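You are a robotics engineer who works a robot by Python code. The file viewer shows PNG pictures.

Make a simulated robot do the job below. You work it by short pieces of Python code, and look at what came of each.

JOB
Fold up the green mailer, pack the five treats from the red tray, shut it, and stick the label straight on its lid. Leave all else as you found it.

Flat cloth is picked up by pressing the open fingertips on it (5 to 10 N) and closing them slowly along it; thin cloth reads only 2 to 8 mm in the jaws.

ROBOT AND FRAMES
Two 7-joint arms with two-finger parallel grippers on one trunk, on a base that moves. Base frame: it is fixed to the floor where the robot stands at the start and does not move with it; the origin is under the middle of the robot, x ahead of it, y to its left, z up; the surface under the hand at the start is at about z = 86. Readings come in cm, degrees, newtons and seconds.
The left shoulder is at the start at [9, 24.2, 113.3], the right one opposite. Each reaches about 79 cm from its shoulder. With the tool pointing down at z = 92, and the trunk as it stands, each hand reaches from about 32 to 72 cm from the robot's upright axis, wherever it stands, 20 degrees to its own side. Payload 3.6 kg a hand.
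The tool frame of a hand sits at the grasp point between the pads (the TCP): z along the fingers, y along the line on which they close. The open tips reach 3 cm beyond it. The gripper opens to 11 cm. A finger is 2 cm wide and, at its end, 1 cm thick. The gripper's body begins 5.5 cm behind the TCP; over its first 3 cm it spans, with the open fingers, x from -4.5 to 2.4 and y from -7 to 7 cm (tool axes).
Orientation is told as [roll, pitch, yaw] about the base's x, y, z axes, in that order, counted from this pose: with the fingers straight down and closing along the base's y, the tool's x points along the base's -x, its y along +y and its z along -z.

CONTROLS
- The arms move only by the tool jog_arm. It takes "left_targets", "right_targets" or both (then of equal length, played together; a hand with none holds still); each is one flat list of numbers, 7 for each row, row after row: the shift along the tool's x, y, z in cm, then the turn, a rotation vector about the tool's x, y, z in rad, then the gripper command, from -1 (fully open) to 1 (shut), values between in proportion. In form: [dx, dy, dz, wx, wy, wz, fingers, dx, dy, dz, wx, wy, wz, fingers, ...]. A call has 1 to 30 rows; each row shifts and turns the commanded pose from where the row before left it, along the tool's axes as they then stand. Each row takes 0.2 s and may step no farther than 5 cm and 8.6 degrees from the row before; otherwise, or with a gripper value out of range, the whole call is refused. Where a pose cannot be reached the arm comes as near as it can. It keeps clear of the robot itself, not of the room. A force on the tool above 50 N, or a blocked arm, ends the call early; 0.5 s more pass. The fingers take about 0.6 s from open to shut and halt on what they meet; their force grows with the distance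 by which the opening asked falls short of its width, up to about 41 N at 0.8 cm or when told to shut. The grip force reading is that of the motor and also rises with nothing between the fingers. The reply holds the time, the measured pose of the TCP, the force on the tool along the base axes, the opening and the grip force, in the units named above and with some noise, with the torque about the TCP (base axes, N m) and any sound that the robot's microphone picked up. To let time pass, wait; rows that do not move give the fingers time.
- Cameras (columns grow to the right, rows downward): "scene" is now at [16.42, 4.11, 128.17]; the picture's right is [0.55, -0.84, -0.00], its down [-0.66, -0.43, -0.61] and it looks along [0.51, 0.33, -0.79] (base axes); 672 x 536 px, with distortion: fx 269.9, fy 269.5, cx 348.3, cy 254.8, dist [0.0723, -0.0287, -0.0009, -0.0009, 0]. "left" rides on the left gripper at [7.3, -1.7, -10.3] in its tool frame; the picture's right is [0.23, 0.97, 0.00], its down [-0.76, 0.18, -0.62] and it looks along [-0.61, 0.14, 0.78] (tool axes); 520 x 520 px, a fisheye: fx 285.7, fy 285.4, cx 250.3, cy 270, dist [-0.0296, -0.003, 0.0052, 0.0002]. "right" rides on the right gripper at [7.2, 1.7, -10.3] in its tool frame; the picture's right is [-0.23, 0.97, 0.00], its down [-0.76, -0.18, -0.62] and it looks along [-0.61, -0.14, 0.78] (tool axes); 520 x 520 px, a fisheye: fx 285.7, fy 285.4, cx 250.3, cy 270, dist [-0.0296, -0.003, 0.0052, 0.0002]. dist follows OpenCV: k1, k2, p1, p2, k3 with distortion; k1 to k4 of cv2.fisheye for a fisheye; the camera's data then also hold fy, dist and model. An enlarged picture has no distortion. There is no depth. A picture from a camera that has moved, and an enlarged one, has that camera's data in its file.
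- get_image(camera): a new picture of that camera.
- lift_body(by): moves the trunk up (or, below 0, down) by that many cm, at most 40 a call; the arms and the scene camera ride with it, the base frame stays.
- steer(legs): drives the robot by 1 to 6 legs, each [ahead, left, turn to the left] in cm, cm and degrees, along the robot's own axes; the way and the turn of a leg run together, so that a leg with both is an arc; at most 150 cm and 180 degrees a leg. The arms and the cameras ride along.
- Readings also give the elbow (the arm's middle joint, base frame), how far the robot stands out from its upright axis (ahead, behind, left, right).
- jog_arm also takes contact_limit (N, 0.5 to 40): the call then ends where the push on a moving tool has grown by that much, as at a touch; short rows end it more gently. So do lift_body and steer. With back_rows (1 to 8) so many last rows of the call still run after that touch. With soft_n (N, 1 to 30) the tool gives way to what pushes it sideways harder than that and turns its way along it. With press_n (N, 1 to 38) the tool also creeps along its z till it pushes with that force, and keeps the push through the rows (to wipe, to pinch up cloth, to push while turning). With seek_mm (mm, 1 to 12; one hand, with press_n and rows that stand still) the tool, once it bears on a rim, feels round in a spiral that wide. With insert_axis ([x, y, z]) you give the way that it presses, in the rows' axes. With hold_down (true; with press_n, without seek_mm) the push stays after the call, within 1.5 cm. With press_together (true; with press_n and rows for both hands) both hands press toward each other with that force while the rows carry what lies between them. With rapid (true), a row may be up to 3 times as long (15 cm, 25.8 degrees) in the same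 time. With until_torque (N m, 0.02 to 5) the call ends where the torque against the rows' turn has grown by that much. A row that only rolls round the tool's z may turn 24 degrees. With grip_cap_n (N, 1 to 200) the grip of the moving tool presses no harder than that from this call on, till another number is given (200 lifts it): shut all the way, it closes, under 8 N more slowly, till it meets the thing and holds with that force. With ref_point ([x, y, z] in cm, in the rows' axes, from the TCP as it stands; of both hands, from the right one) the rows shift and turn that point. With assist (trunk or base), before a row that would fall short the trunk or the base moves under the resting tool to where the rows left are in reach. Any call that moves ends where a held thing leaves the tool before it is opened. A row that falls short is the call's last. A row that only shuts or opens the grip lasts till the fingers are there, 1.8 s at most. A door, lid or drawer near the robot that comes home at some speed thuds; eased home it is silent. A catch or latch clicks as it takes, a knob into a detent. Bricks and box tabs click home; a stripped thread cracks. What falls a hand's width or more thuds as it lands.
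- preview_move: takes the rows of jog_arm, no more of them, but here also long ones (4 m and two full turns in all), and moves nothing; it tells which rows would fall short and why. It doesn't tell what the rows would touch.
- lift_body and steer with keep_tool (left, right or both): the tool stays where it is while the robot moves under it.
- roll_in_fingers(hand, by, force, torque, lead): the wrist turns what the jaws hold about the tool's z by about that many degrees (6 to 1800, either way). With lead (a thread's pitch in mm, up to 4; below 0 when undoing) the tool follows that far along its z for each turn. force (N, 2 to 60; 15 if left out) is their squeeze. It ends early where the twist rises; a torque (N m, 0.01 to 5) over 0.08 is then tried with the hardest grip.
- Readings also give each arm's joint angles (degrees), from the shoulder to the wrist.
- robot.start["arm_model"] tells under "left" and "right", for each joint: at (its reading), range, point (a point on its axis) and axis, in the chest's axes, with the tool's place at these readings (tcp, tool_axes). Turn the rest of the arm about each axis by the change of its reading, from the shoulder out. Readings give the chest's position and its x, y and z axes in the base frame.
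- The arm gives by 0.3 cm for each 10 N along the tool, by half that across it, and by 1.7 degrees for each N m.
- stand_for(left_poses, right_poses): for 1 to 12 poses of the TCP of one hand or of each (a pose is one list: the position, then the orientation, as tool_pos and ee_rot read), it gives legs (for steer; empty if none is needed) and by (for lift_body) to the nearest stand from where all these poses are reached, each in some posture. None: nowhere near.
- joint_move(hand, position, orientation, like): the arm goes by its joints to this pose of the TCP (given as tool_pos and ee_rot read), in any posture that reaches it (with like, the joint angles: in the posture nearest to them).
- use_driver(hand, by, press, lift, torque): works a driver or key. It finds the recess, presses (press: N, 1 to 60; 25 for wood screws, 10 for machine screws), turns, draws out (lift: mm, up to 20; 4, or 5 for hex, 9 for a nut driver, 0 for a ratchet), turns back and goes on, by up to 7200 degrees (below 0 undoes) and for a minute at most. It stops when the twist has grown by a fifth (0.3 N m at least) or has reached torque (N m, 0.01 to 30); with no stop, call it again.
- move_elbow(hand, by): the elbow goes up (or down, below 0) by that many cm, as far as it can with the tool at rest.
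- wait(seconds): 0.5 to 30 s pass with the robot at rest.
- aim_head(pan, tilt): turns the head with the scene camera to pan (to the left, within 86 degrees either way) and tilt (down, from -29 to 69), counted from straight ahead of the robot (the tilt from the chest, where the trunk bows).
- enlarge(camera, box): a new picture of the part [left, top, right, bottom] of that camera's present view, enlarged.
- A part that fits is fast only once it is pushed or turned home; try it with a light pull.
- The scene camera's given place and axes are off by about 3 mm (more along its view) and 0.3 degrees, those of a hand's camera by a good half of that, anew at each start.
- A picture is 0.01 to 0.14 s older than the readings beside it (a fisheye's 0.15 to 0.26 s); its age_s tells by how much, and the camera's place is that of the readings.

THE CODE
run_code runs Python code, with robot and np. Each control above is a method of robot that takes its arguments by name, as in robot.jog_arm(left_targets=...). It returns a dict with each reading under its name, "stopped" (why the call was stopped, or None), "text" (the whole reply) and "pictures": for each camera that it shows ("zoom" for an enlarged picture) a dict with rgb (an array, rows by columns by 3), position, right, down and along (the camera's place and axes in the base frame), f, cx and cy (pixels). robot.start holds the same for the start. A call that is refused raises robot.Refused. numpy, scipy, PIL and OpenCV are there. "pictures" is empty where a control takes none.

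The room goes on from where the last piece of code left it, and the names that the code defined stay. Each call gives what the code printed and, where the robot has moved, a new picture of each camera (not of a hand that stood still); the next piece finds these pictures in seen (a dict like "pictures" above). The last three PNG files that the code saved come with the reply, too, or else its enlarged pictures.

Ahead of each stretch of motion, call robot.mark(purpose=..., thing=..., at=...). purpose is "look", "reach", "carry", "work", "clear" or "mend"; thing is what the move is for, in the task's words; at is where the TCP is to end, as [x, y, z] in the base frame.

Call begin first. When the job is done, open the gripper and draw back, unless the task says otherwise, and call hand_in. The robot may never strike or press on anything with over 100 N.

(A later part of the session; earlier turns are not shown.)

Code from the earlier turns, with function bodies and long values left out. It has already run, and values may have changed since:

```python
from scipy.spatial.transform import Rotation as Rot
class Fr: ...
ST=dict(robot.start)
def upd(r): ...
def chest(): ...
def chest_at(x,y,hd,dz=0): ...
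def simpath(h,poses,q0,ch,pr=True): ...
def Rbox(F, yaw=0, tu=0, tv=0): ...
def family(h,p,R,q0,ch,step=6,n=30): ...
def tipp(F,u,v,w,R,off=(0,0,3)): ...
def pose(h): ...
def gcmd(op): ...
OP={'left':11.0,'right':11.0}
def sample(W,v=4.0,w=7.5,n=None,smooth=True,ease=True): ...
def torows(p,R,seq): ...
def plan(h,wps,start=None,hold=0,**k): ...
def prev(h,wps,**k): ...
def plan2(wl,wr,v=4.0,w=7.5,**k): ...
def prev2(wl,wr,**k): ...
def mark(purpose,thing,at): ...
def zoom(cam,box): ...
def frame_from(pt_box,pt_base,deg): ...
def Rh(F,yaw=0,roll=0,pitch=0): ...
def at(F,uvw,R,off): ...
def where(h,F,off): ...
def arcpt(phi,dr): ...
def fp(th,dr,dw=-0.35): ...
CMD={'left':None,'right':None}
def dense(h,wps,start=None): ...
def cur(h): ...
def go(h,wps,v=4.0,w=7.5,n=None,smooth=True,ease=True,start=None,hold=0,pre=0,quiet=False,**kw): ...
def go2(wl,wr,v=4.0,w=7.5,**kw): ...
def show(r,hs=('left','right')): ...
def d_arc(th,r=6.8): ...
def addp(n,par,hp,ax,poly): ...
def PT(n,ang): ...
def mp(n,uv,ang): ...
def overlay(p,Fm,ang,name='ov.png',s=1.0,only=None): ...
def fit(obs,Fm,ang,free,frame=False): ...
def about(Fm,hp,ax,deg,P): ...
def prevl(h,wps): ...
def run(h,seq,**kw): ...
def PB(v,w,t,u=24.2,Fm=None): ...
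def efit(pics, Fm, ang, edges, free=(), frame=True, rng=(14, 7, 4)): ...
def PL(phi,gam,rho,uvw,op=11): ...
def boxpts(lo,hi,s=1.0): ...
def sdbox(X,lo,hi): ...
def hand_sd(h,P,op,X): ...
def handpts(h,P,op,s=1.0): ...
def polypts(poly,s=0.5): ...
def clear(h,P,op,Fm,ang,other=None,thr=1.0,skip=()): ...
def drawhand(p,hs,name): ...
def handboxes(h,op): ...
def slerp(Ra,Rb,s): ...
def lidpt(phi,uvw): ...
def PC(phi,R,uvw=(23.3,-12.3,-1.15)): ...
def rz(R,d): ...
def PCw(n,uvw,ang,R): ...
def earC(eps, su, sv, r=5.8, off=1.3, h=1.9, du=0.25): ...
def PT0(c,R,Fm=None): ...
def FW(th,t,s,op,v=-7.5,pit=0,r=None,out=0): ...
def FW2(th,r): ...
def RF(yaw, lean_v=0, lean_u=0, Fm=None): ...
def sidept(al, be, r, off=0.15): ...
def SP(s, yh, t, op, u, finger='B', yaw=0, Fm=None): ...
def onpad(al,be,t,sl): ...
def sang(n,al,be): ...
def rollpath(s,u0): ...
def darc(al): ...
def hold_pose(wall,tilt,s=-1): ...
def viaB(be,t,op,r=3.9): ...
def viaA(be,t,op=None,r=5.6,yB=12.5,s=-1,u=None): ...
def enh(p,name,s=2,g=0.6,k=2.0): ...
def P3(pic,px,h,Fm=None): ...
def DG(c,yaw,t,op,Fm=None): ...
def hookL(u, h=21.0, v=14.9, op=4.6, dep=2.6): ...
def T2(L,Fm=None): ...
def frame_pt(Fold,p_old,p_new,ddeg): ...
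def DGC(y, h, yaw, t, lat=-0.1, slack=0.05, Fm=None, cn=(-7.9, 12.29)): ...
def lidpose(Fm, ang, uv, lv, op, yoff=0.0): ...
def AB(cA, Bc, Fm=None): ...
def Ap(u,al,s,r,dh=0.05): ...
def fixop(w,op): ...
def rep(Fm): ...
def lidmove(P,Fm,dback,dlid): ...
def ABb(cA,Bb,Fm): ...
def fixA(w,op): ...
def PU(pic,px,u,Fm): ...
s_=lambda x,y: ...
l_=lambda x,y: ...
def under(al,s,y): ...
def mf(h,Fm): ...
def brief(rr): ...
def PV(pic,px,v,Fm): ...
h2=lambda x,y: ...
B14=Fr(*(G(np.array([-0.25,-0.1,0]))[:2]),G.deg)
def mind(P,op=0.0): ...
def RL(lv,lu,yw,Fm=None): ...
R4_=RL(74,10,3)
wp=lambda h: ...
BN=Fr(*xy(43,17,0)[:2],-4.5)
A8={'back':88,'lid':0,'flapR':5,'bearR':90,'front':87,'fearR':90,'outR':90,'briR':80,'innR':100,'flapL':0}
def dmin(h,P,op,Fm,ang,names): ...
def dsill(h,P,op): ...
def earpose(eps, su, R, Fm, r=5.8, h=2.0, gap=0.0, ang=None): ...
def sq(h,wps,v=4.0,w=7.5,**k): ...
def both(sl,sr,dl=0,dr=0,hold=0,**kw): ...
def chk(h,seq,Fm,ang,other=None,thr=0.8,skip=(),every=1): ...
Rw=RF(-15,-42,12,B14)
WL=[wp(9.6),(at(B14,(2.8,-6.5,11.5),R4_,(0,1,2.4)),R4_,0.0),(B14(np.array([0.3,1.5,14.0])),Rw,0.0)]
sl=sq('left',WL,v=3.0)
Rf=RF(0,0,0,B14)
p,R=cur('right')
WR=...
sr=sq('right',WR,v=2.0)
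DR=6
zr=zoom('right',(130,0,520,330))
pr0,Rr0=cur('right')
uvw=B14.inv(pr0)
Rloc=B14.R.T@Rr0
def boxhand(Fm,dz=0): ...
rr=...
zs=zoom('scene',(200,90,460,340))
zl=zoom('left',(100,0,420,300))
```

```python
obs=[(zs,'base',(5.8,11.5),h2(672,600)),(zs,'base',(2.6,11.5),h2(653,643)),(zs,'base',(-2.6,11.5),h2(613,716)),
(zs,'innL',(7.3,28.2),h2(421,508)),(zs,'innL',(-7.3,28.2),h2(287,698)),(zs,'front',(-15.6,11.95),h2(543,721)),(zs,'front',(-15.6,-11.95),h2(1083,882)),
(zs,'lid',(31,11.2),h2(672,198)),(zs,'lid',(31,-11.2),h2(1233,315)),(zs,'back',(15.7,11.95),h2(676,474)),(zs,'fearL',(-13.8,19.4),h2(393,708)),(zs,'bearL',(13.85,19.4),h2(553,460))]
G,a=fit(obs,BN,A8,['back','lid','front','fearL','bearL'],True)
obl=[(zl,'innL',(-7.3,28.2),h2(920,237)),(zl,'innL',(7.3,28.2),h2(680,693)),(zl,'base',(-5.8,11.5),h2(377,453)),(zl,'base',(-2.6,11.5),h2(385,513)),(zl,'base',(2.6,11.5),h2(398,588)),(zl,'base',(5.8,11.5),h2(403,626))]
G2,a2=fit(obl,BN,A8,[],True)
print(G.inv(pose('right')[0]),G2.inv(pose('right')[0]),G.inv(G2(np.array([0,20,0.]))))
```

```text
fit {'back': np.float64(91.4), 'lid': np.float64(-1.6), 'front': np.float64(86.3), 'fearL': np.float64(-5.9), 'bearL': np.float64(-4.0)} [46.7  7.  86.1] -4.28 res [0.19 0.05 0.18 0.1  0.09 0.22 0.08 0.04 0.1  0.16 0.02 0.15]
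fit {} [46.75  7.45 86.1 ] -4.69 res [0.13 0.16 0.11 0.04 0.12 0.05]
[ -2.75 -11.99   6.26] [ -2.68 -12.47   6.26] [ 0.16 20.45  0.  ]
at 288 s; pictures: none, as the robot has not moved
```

```python
B15=Fr(*G(np.array([-0.2,-0.12,0]))[:2],-4.4)
A9=dict(A8); A9.update(back=89.5,lid=0,front=86.5,fearL=-4,bearL=-3)
E=[(-3,0.7,(-40,35,10)),(15,0,(-37,31,11)),(35,0,(-32,24,13)),(55,0,(-25,15,15)),(75,0,(-20,9,16)),(95,0,(-15,4,16)),(115,0,(-10,0,17)),(135,0,(-6,0,18)),(152,0,(-3,0,20)),(167,0,(0,0,22))]
WB=[]
for eps,gap,(yw,lv,lu) in E:
    R=RF(yw,-lv,lu,B15); P,off,a=earpose(eps,1,R,B15,r=5.7,h=3.0,gap=gap,ang=A9); WB.append((*P,0.0))
    print(eps,round(off,2),np.round(B15.inv(P[0]),1),dmin('left',P,0,B15,a,('lid','flapL','back','front','fearL','outL')),dsill('left',P,0),
          round(min(v.min() for v in hand_sd('left',P,0,handpts('right',pose('right'),0.9)).values()),1))
Rs=WB[0][1]
pre=[(at(B15,(5.5,23.0,7.0),Rs,(0,0,2.6)),slerp(pose('left')[1],Rs,0.7),0.0),(at(B15,(10.2,22.0,4.0),Rs,(0,0,2.6)),Rs,0.0)]
seq=sq('left',pre+[WB[0]],v=2.5); chk('left',seq,B15,A9,thr=1.0)
simpath('left',[w[:2] for w in pre+WB],ST['left_joint angles'],chest());
```

```text
-3 3.17 [11.2 19.   5.1] {'lid': 5.3, 'flapL': 0.2, 'back': 5.6, 'front': 14.4, 'fearL': 12.7, 'outL': 3.2} 6.0 22.5
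15 1.91 [ 8.1 19.3  5.2] {'lid': 6.2, 'flapL': 1.1, 'back': 4.7, 'front': 11.6, 'fearL': 10.1, 'outL': 1.8} 7.6 21.4
35 1.63 [ 5.7 18.6  5.3] {'lid': 5.9, 'flapL': 1.2, 'back': 4.4, 'front': 8.8, 'fearL': 7.3, 'outL': 1.8} 10.9 19.3
55 1.54 [ 3.7 17.2  5.4] {'lid': 4.7, 'flapL': 1.8, 'back': 4.4, 'front': 6.2, 'fearL': 5.2, 'outL': 2.0} 14.1 16.4
75 1.55 [ 2.3 15.3  5.5] {'lid': 4.4, 'flapL': 2.4, 'back': 4.6, 'front': 5.1, 'fearL': 4.5, 'outL': 2.1} 17.2 13.8
95 1.71 [ 1.6 13.3  5.5] {'lid': 4.1, 'flapL': 3.2, 'back': 4.6, 'front': 4.5, 'fearL': 4.6, 'outL': 2.1} 20.3 11.2
115 1.71 [ 1.5 11.1  5.5] {'lid': 3.8, 'flapL': 3.6, 'back': 4.4, 'front': 4.2, 'fearL': 4.5, 'outL': 2.2} 23.3 8.6
135 1.67 [2.1 9.1 5.5] {'lid': 3.2, 'flapL': 3.2, 'back': 3.8, 'front': 3.9, 'fearL': 4.6, 'outL': 2.9} 25.2 6.8
152 1.73 [3.1 7.7 5.4] {'lid': 2.7, 'flapL': 2.9, 'back': 2.9, 'front': 3.2, 'fearL': 5.2, 'outL': 4.0} 26.4 5.5
167 1.56 [4.4 6.7 5.4] {'lid': 1.7, 'flapL': 2.5, 'back': 1.5, 'front': 2.7, 'fearL': 6.1, 'outL': 4.9} 27.1 4.6
  left 8 [11.1 20.   5.2] ['sB/bearL 0.9', 'body/flapL 1.0']
  left 9 [11.2 19.   5.1] ['sB/bearL 0.8', 'body/flapL 0.2']
left err 0.0 max 0.0 [  63.   30.  -43.   60.  123. -108.   -1.] elbow [ 13.  47. 108.] wrist [ 42.  53. 110.]
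left err 0.0 max 0.0 [  68.   19.  -42.   39.  112. -103.  -19.] elbow [ 19.  43. 110.] wrist [ 46.  52. 108.]
left err 0.0 max 0.0 [ 68.  14. -43.  38. 109. -98. -18.] elbow [ 20.  41. 109.] wrist [ 48.  48. 107.]
left err 0.0 max 0.0 [ 61.  23. -46.  60. 107. -97.  -4.] elbow [ 16.  44. 107.] wrist [ 45.  46. 107.]
left err 0.0 max 0.0 [ 58.  28. -49.  75. 100. -95.  11.] elbow [ 13.  46. 106.] wrist [ 42.  43. 108.]
left err 0.0 max 0.0 [ 58.  31. -54.  88.  91. -96.  31.] elbow [ 12.  46. 106.] wrist [ 40.  39. 109.]
left err 0.0 max 0.0 [ 58.  30. -58.  95.  86. -99.  46.] elbow [ 12.  46. 106.] wrist [ 38.  35. 110.]
left err 0.0 max 0.0 [  59.   28.  -62.   97.   83. -105.   60.] elbow [ 13.  45. 106.] wrist [ 38.  31. 110.]
left err 0.0 max 0.0 [  60.   24.  -65.   98.   80. -109.   72.] elbow [ 15.  44. 106.] wrist [ 38.  27. 110.]
left err 0.0 max 0.0 [  60.   21.  -65.   97.   78. -109.   78.] elbow [ 16.  43. 105.] wrist [ 39.  25. 110.]
left err 0.0 max 0.0 [  60.   19.  -66.   95.   75. -108.   80.] elbow [ 17.  41. 105.] wrist [ 39.  24. 109.]
left err 0.0 max 0.0 [  60.   17.  -66.   92.   72. -106.   82.] elbow [ 17.  40. 105.] wrist [ 40.  23. 109.]
at 288 s; pictures: none, as the robot has not moved
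```

```python
E[0]=(-3,0.6,(-46,41,10)); E[1]=(15,0,(-41,35,11)); E[2]=(35,0,(-34,26,13))
WB=[]
for i,(eps,gap,(yw,lv,lu)) in enumerate(E):
    R=RF(yw,-lv,lu,B15); P,off,a=earpose(eps,1,R,B15,r=5.9 if i<2 else 5.7,h=3.0,gap=gap,ang=A9); WB.append((*P,0.0))
    if i<3: print(eps,round(off,2),np.round(B15.inv(P[0]),1),dmin('left',P,0,B15,a,('lid','flapL','back','outL')),dsill('left',P,0))
Rs=WB[0][1]
pre=[(at(B15,(5.5,22.3,7.0),Rs,(0,0,2.6)),slerp(pose('left')[1],Rs,0.75),0.0),(at(B15,(10.2,21.2,4.0),Rs,(0,0,2.6)),Rs,0.0)]
sl=sq('left',pre+[WB[0]],v=2.8); chk('left',sl,B15,A9,thr=0.9)
print([dsill('left',s[:2],0) for s in sl])
p,R=cur('right'); sr=sq('right',[(p+np.array([0,0,-0.5]),R,0.0)],n=3)
mark('reach','mailer: left back ear',WB[0][0])
rr=both(sl,sr,hold=2,grip_cap_n=200)
zs=zoom('scene',(200,90,460,340)); enh(zs,'c.png',2,0.75,1.2);
```

```text
-3 2.92 [11.  19.4  4.9] {'lid': 7.1, 'flapL': 1.9, 'back': 5.5, 'outL': 3.0} 3.6
15 1.82 [ 8.  19.6  5.1] {'lid': 7.1, 'flapL': 1.7, 'back': 4.8, 'outL': 1.7} 5.9
35 1.56 [ 5.6 18.7  5.3] {'lid': 6.2, 'flapL': 1.4, 'back': 4.4, 'outL': 1.8} 10.2
  left 8 [11.  19.4  4.9] ['sB/bearL 0.7']
[8.5, 6.8, 5.0, 3.4, 2.5, 1.7, 1.5, 2.7, 3.6]
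t 290.5 stopped: None
  left [59.0, 25.21, 91.02] [-23.8, -35.9, -46.4] F [0.0, 0.0, -0.2] T [-0.01, -0.01, 0.01] op 0.0 gf 31.2 
     q [70.6, 11.0, -40.2, 25.8, 114.0, -100.6, -32.5] elb [ 21.  40. 111.]
  right [43.13, -4.66, 92.23] [-0.2, 0.0, -4.6] F [-1.4, -2.0, 11.9] T [-0.08, 0.07, 0.01] op 0.86 gf 24.5 
     q [107.7, 26.9, -124.6, 110.7, -109.9, 69.6, -103.3] elb [ 46. -20. 126.]
  * left_mean force [-0.41, 0.12, -0.04]
  * right_mean force [-0.95, -2.16, 11.63]
  * stops so far 1, the hardest at 53 N
   miss left [ 0.02 -0.18 -0.01] 0.2 deg
   miss right [-0.13 -0.11  0.53] 0.2 deg
at 291 s; pictures: scene, left, c.png
```

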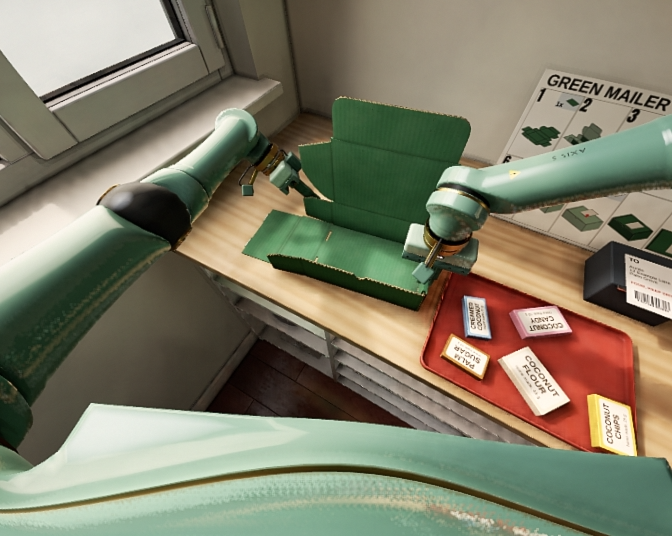

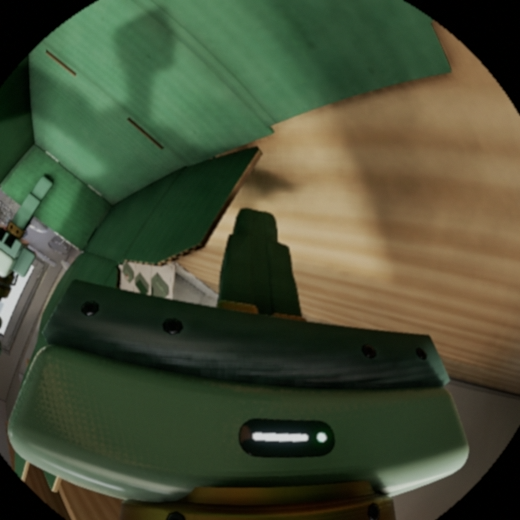

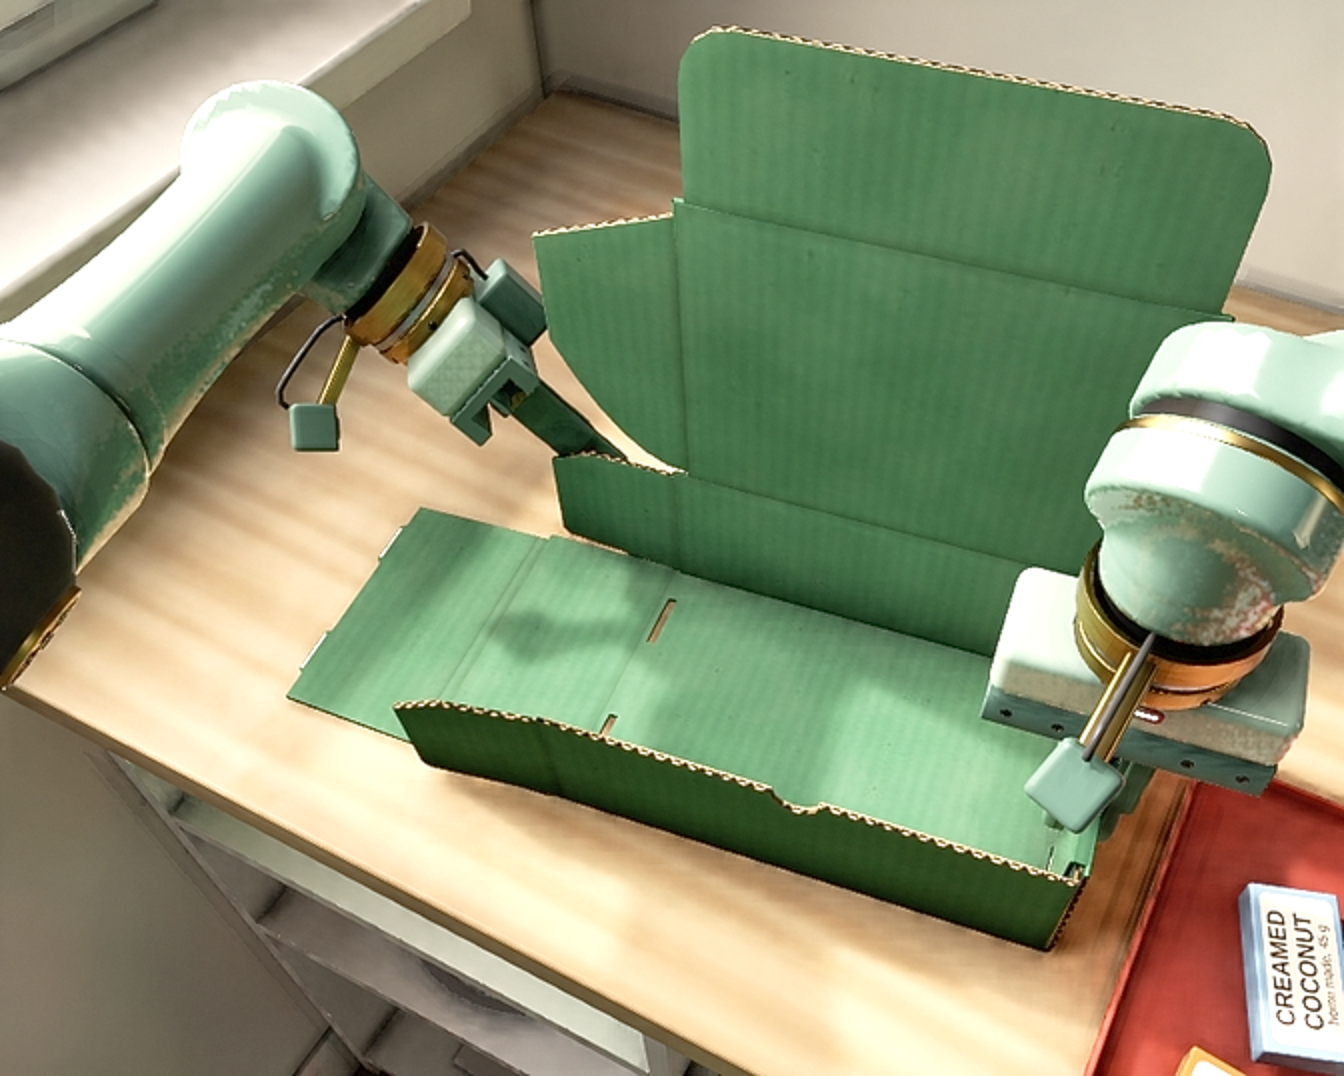

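```python
mark('work','mailer: left back ear',WB[-1][0])
rr=go('left',WB[1:],v=1.7,w=6,hold=2)
zs=zoom('scene',(200,90,460,340)); enh(zs,'c.png',2,0.75,1.2);
print(ST['right_tool_pos'],ST['right_ee_rot'],ST['right_wrist_torque'])
```

```text
t 294.2 stopped: None
  left [51.39, 13.3, 91.5] [-0.2, -21.9, -4.6] F [-0.9, -0.2, 0.0] T [-0.02, -0.01, 0.03] op 0.0 gf 31.9 
     q [60.4, 16.3, -65.5, 91.8, 71.8, -105.1, 81.2] elb [ 17.  41. 105.]
  * left_mean force [-0.21, 0.19, 0.15]
  * right_mean force [-1.56, -2.21, 11.3]
  * stops so far 1, the hardest at 53 N
   rows 18 miss [ 0.02  0.01 -0.01] 0.3 deg
[43.13, -4.65, 92.23] [-0.2, 0.0, -4.6] [-0.05, 0.19, 0.06]
at 294 s; pictures: scene, left, c.png
```

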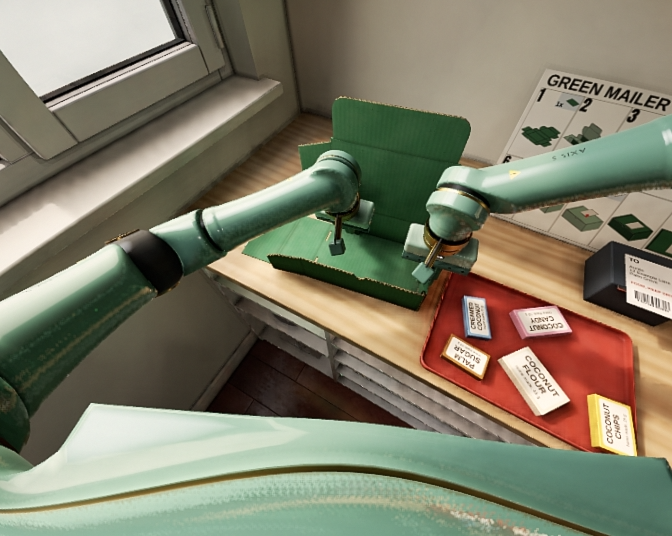

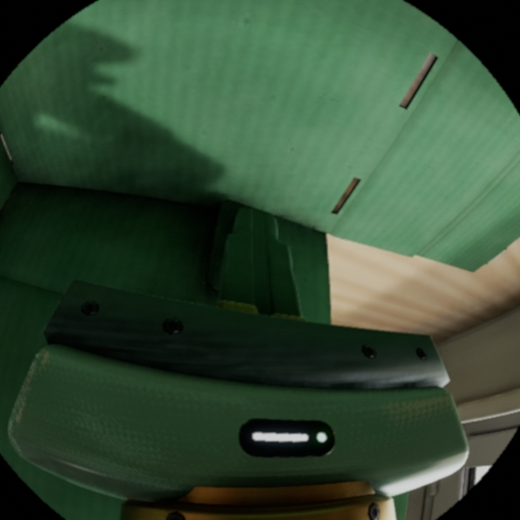

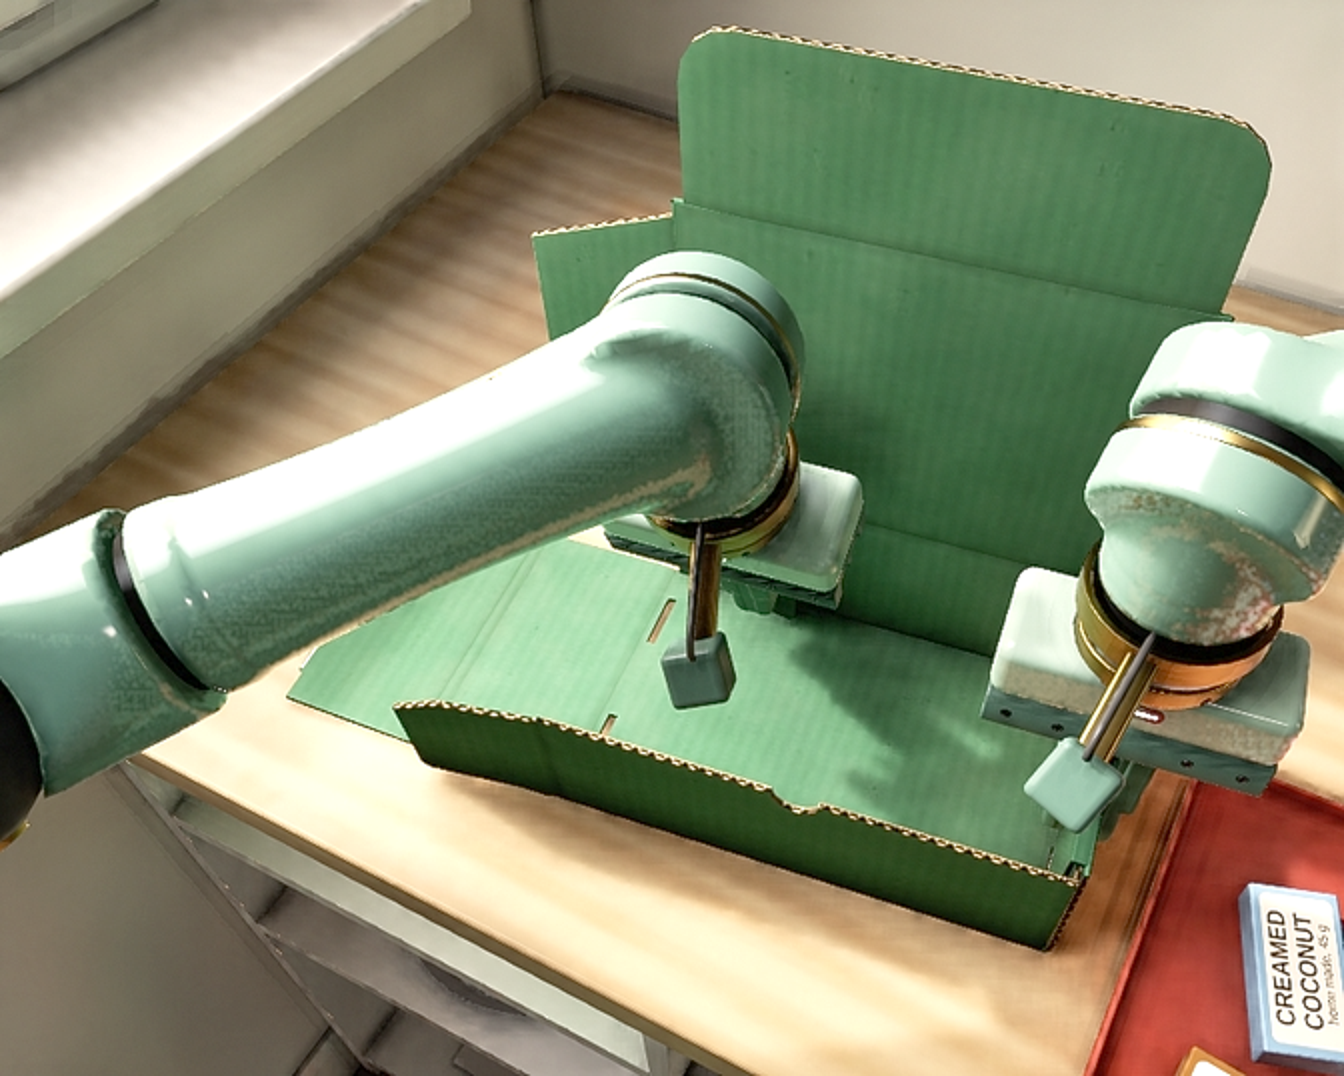

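```python
EF=[(-4,0.7),(15,0),(35,0),(55,0),(75,0),(95,0),(115,0),(135,0),(152,0),(167,0)]
A9['bearL']=95
WF=[]
for eps,gap in EF:
    R=RF(0,0,2 if eps<60 else 0,B15); P,off,a=earpose(eps,-1,R,B15,r=5.5,h=2.6,gap=gap,ang=A9); WF.append((*P,0.0))
    print(eps,round(off,2),np.round(B15.inv(P[0]),1),dmin('left',P,0,B15,a,('lid','bearL','back','front','fearL','outL')),
          round(min(v.min() for v in hand_sd('left',P,0,handpts('right',pose('right'),0.9)).values()),1))
up=lambda w,dz:(w[0]+np.array([0,0,dz]),w[1],w[2])
Ra=RF(0,0,10,B15); Rb=RF(0,0,4,B15)
path=[up(WB[8],0.2),up(WB[7],0.6),(WB[6][0]+[0,0,1.5],RF(-3,0,15,B15),0),(WB[5][0]+[0,0,3.0],RF(-3,0,13,B15),0),(at(B15,(-1.5,15.6,8.6),Ra,(0,0,2.6)),Ra,0),(at(B15,(-8.6,17.3,9.4),Rb,(0,0,2.6)),Rb,0),up(WF[0],4.0),WF[0]]
sl=sq('left',path,v=2.5); chk('left',sl[5:],B15,A9,thr=0.6)
simpath('left',[w[:2] for w in path+WF[1::3]],ST['left_joint angles'],chest());
mark('reach','mailer: left front ear',WF[0][0])
rr=go('left',path,v=2.5,hold=1)
zs=zoom('scene',(200,90,460,340)); enh(zs,'c.png',2,0.75,1.2);
```

```text
-4 1.99 [-10.6  17.3   5.2] {'lid': 14.7, 'bearL': 9.2, 'back': 14.9, 'front': 2.9, 'fearL': 0.8, 'outL': 2.5} 15.5
15 1.52 [-8.3 17.7  5.2] {'lid': 12.6, 'bearL': 7.8, 'back': 12.8, 'front': 2.8, 'fearL': 0.1, 'outL': 2.0} 15.5
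35 1.86 [-6.6 17.5  5.2] {'lid': 11.0, 'bearL': 6.7, 'back': 11.2, 'front': 2.8, 'fearL': 0.1, 'outL': 2.0} 15.3
55 2.06 [-4.9 16.8  5.2] {'lid': 9.1, 'bearL': 5.6, 'back': 9.5, 'front': 2.9, 'fearL': 0.1, 'outL': 2.0} 14.5
75 1.94 [-3.3 15.2  5.2] {'lid': 7.0, 'bearL': 3.7, 'back': 7.6, 'front': 3.9, 'fearL': 0.1, 'outL': 2.0} 13.0
95 1.79 [-2.5 13.3  5.2] {'lid': 5.7, 'bearL': 2.0, 'back': 6.8, 'front': 4.5, 'fearL': 0.1, 'outL': 2.0} 11.0
115 1.94 [-2.3 11.4  5.2] {'lid': 5.3, 'bearL': 1.8, 'back': 6.6, 'front': 4.6, 'fearL': 0.1, 'outL': 2.0} 9.1
135 1.95 [-2.9  9.4  5.2] {'lid': 5.9, 'bearL': 2.4, 'back': 7.1, 'front': 4.1, 'fearL': 0.1, 'outL': 2.6} 7.2
152 1.76 [-4.   7.9  5.2] {'lid': 7.0, 'bearL': 3.9, 'back': 8.1, 'front': 3.0, 'fearL': 0.1, 'outL': 3.8} 5.6
167 1.42 [-5.5  6.9  5.2] {'lid': 8.5, 'bearL': 5.5, 'back': 9.6, 'front': 1.5, 'fearL': 0.1, 'outL': 4.7} 4.6
left err 0.0 max 0.0 [  61.   19.  -66.   95.   76. -108.   80.] elbow [ 17.  41. 105.] wrist [ 39.  24. 110.]
left err 0.0 max 0.0 [  61.   21.  -65.   97.   80. -110.   78.] elbow [ 16.  43. 106.] wrist [ 39.  25. 110.]
left err 0.0 max 0.0 [  62.   24.  -64.   97.   86. -113.   81.] elbow [ 15.  44. 106.] wrist [ 39.  27. 111.]
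left err 0.0 max 0.0 [  65.   26.  -63.   97.   91. -116.   80.] elbow [ 15.  45. 108.] wrist [ 39.  30. 113.]
left err 0.0 max 0.0 [  67.   33.  -63.  105.  102. -121.   89.] elbow [ 13.  48. 110.] wrist [ 36.  32. 116.]
left err 0.0 max 0.0 [  69.   42.  -66.  117.  114. -125.   97.] elbow [ 10.  51. 111.] wrist [ 31.  33. 117.]
left err 0.0 max 0.0 [  64.   43.  -67.  118.  111. -123.   96.] elbow [  8.  51. 110.] wrist [ 30.  32. 114.]
left err 0.0 max 0.0 [  58.   42.  -66.  116.  102. -120.   91.] elbow [  7.  50. 107.] wrist [ 30.  32. 110.]
left err 0.0 max 0.0 [  59.   40.  -65.  110.  102. -120.   88.] elbow [  9.  49. 107.] wrist [ 32.  33. 110.]
left err 0.0 max 0.0 [  63.   30.  -66.   97.  104. -122.   86.] elbow [ 14.  46. 107.] wrist [ 38.  32. 110.]
left err 0.0 max 0.0 [  65.   22.  -69.   95.  104. -123.   93.] elbow [ 17.  43. 107.] wrist [ 40.  26. 110.]
t 297.3 stopped: stopped in row 14 (left hand): the force on the tool passed its limit at 58 N (the readings are from after the stop); the commanded pose is now the measured one
  left [37.66, 24.86, 96.2] [-0.1, -3.9, -4.6] F [0.0, -1.8, 5.6] T [-0.11, -0.07, -0.04] op 0.01 gf 0.8 
     q [66.4, 44.0, -67.4, 119.6, 110.4, -121.9, 96.3] elb [  8.  51. 111.]
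  * stops so far 2, the hardest at 58 N
   rows 15 miss [ 0.42 -0.1   4.9 ] 1.9 deg
at 297 s; hardest force stop 58 N; pictures: scene, left, c.png
```

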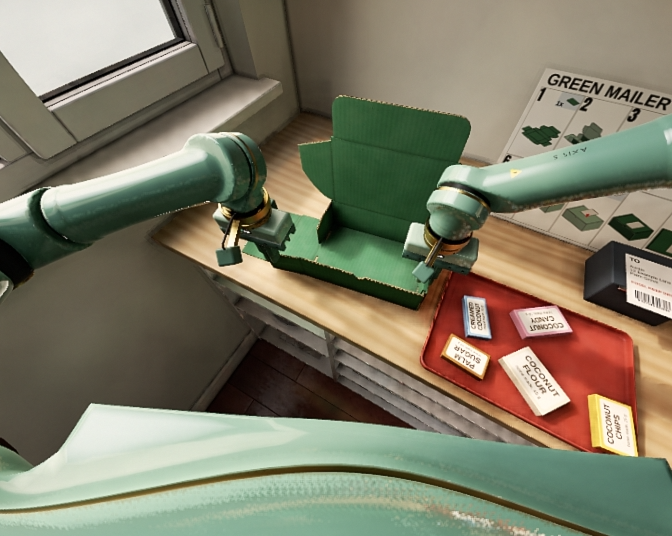

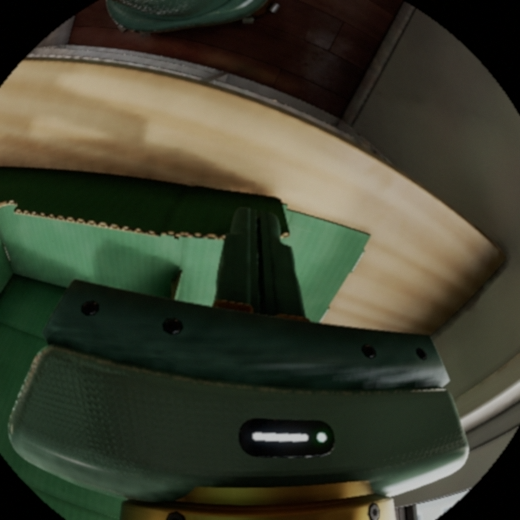

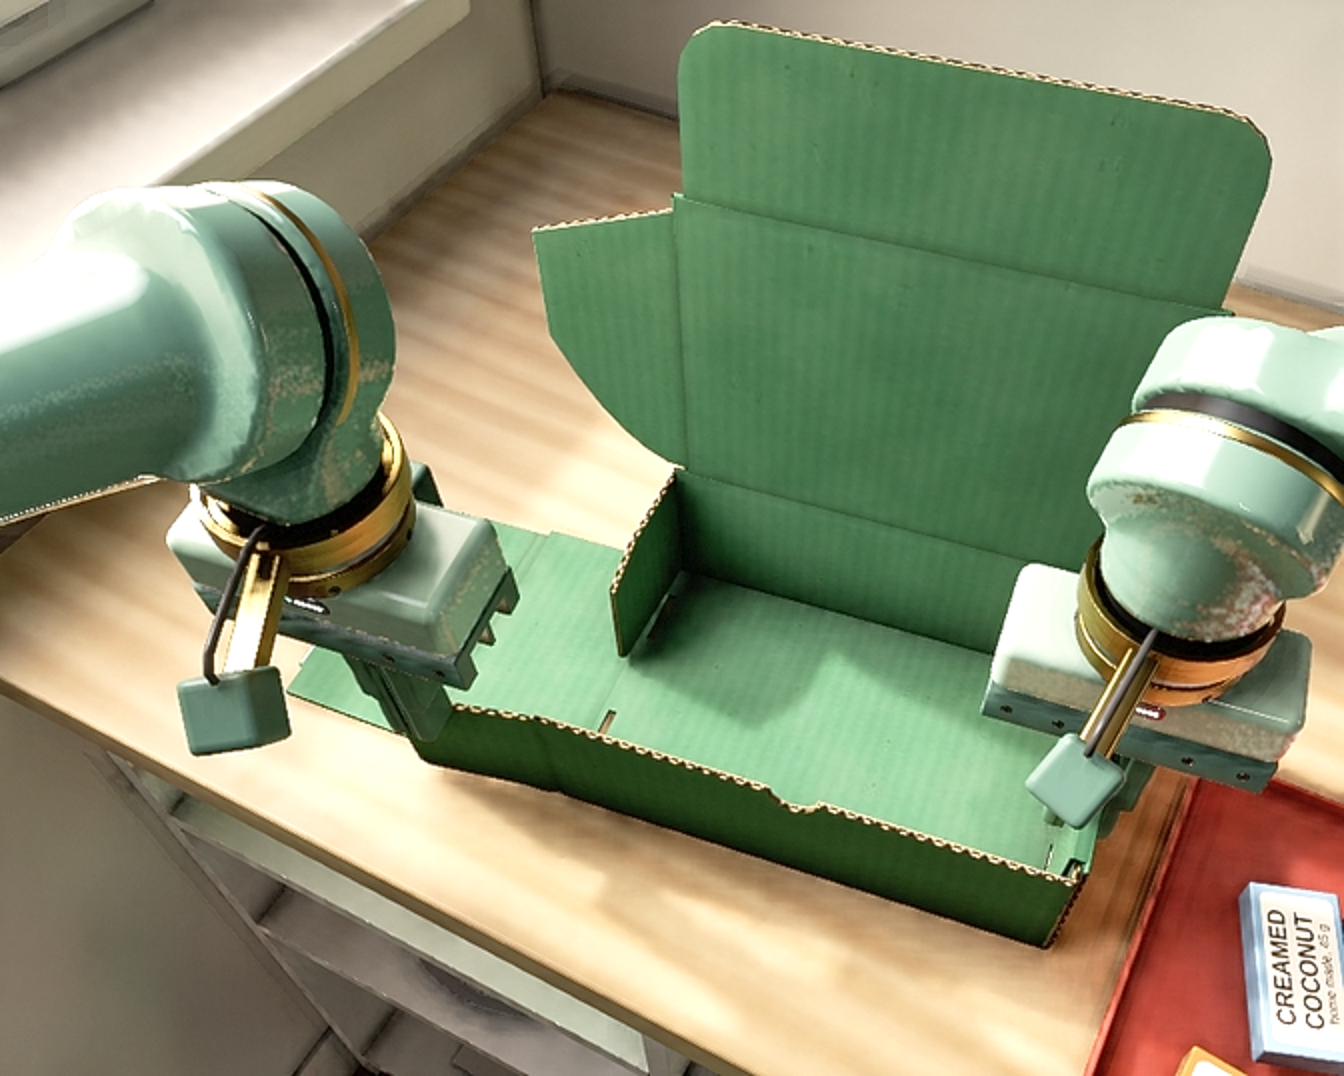

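```python
print(where('left',B15,(0,0,3)))
R=WF[0][1]; T=lambda u,v,h:(at(B15,(u,v,h),R,(0,0,2.6)),R,0.0)
mark('mend','mailer: left front ear',T(-11.6,17.3,2.6)[0])
rr=run('left',[T(-10.4,17.3,8.2),T(-11.7,17.3,8.2),T(-11.8,17.3,7.2),T(-11.8,17.3,5.4),T(-11.7,17.3,3.6),T(-11.4,17.3,2.7)],contact_limit=10)
zl=zoom('left',(130,100,400,330)); enh(zl,'b.png',2,0.7,1.5);
```

```text
[-9.98 17.22  7.11]
t 300.9 stopped: None
  left [36.42, 25.13, 91.34] [-0.1, -1.8, -4.0] F [0.1, 0.3, -0.5] T [-0.01, 0.0, 0.03] op 0.01 gf 0.0 
     q [58.5, 44.0, -67.4, 118.0, 102.4, -118.3, 92.5] elb [  7.  51. 108.]
  * stops so far 2, the hardest at 58 N
   miss [ 0.06  0.1  -0.06]
at 301 s; pictures: scene, left, b.png
```

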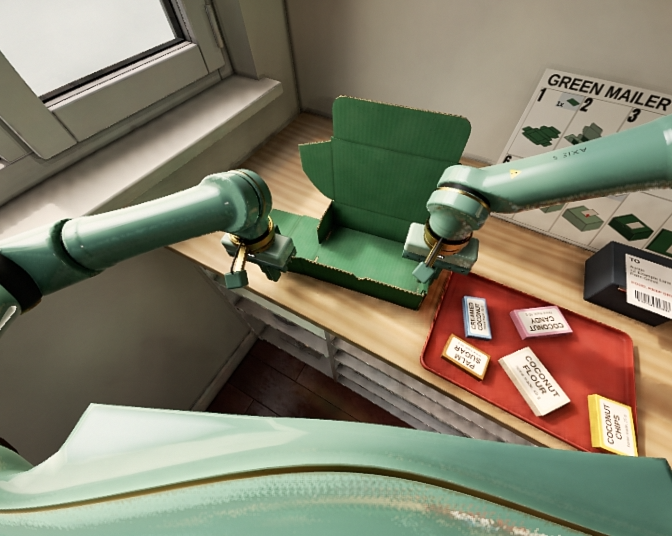

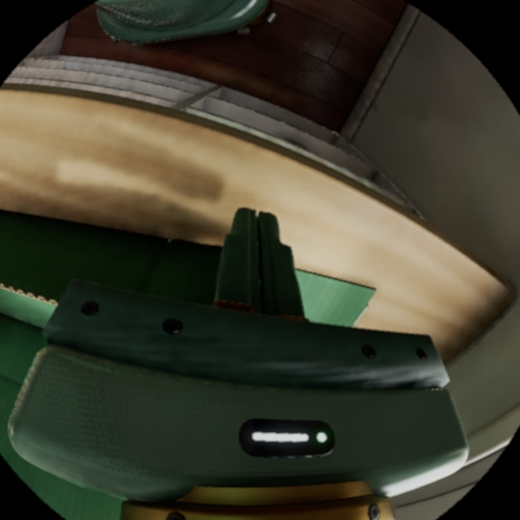

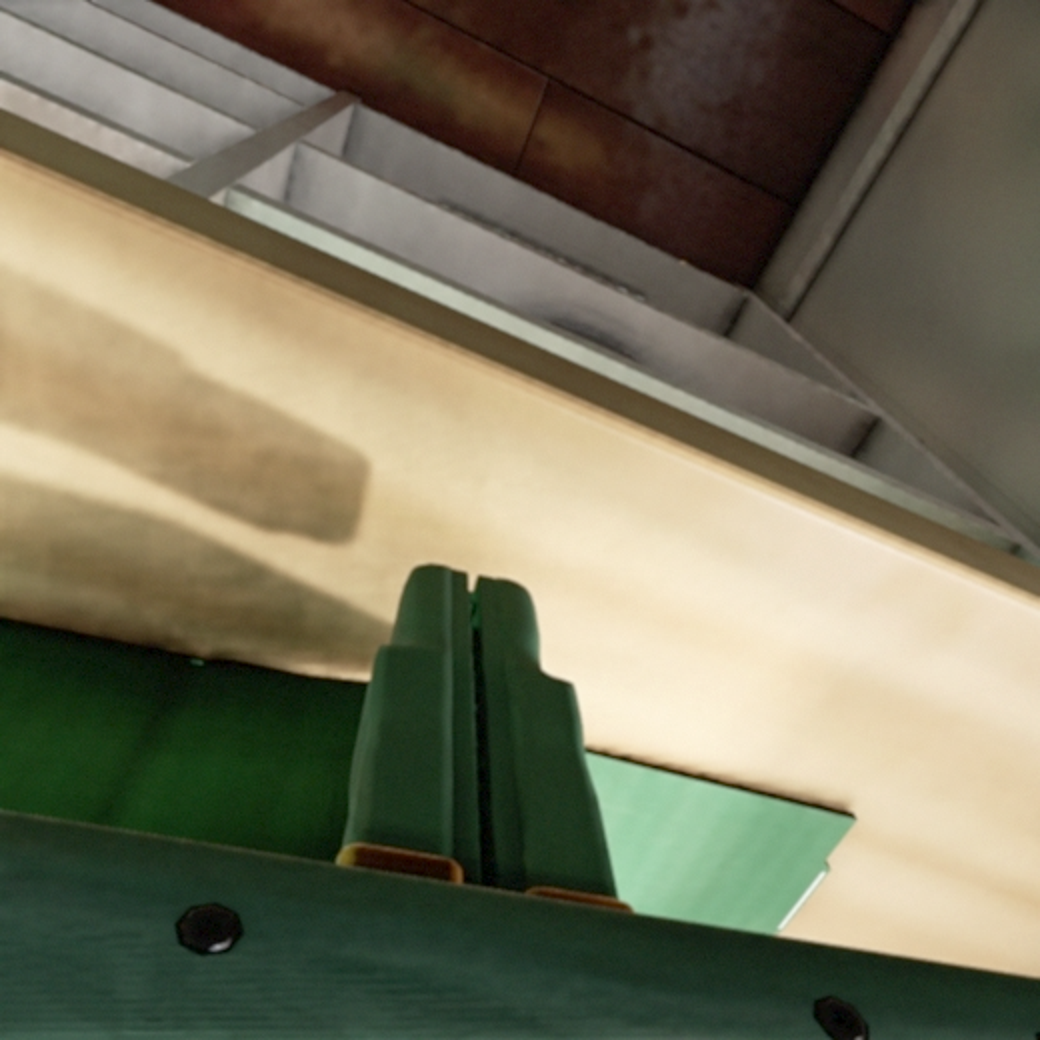

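```python
R=WF[-1][1]; P,off,a=earpose(170,-1,R,B15,r=5.5,h=2.6,ang=A9); WF[-1]=(*P,0.0)
mark('work','mailer: left front ear',WF[-1][0])
rr=go('left',WF[1:],v=1.7,w=6,hold=2)
pl=robot.get_image(camera='left')['pictures']['left']; enh(pl,'a.png',2,0.7,1.5)
if not rr['stopped']:
    Rq=RF(0,-14,3,B15)
    path=[up(WF[8],0.2),up(WF[7],0.5),up(WF[6],1.0),up(WF[5],1.8),(B15(np.array([-1.8,18.5,10.0])),Rq,1.0)]
    mark('clear','mailer: left front ear',path[-1][0])
    rr=go('left',path,v=2.2,hold=1)
zs=zoom('scene',(200,90,460,340)); enh(zs,'c.png',2,0.75,1.2);
zl=zoom('left',(20,20,380,330)); enh(zl,'b.png',2,0.7,1.5);
```

```text
t 304.4 stopped: None
  left [41.17, 14.15, 91.12] [0.0, 0.5, -4.1] F [0.7, 0.0, 0.1] T [-0.01, -0.01, 0.03] op 0.01 gf 0.1 
     q [66.0, 22.2, -74.5, 101.1, 104.8, -121.2, 100.4] elb [ 17.  43. 108.]
  * left_mean force [0.51, 0.4, 0.51]
  * right_mean force [0.62, -0.44, 4.05]
  * stops so far 2, the hardest at 58 N
   rows 16 miss [-0.02  0.05 -0.18] 0.6 deg
t 306.9 stopped: None
  left [46.24, 25.5, 95.67] [-14.2, -2.4, -4.1] F [0.4, 0.1, -0.2] T [0.03, 0.0, -0.02] op 1.03 gf 0.0 
     q [63.7, 36.4, -56.9, 94.6, 112.3, -113.8, 71.9] elb [ 11.  49. 109.]
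  * stops so far 2, the hardest at 58 N
   rows 10 miss [ 0.13  0.02 -0.43] 0.7 deg
at 307 s; pictures: scene, left, a.png, c.png, b.png
```

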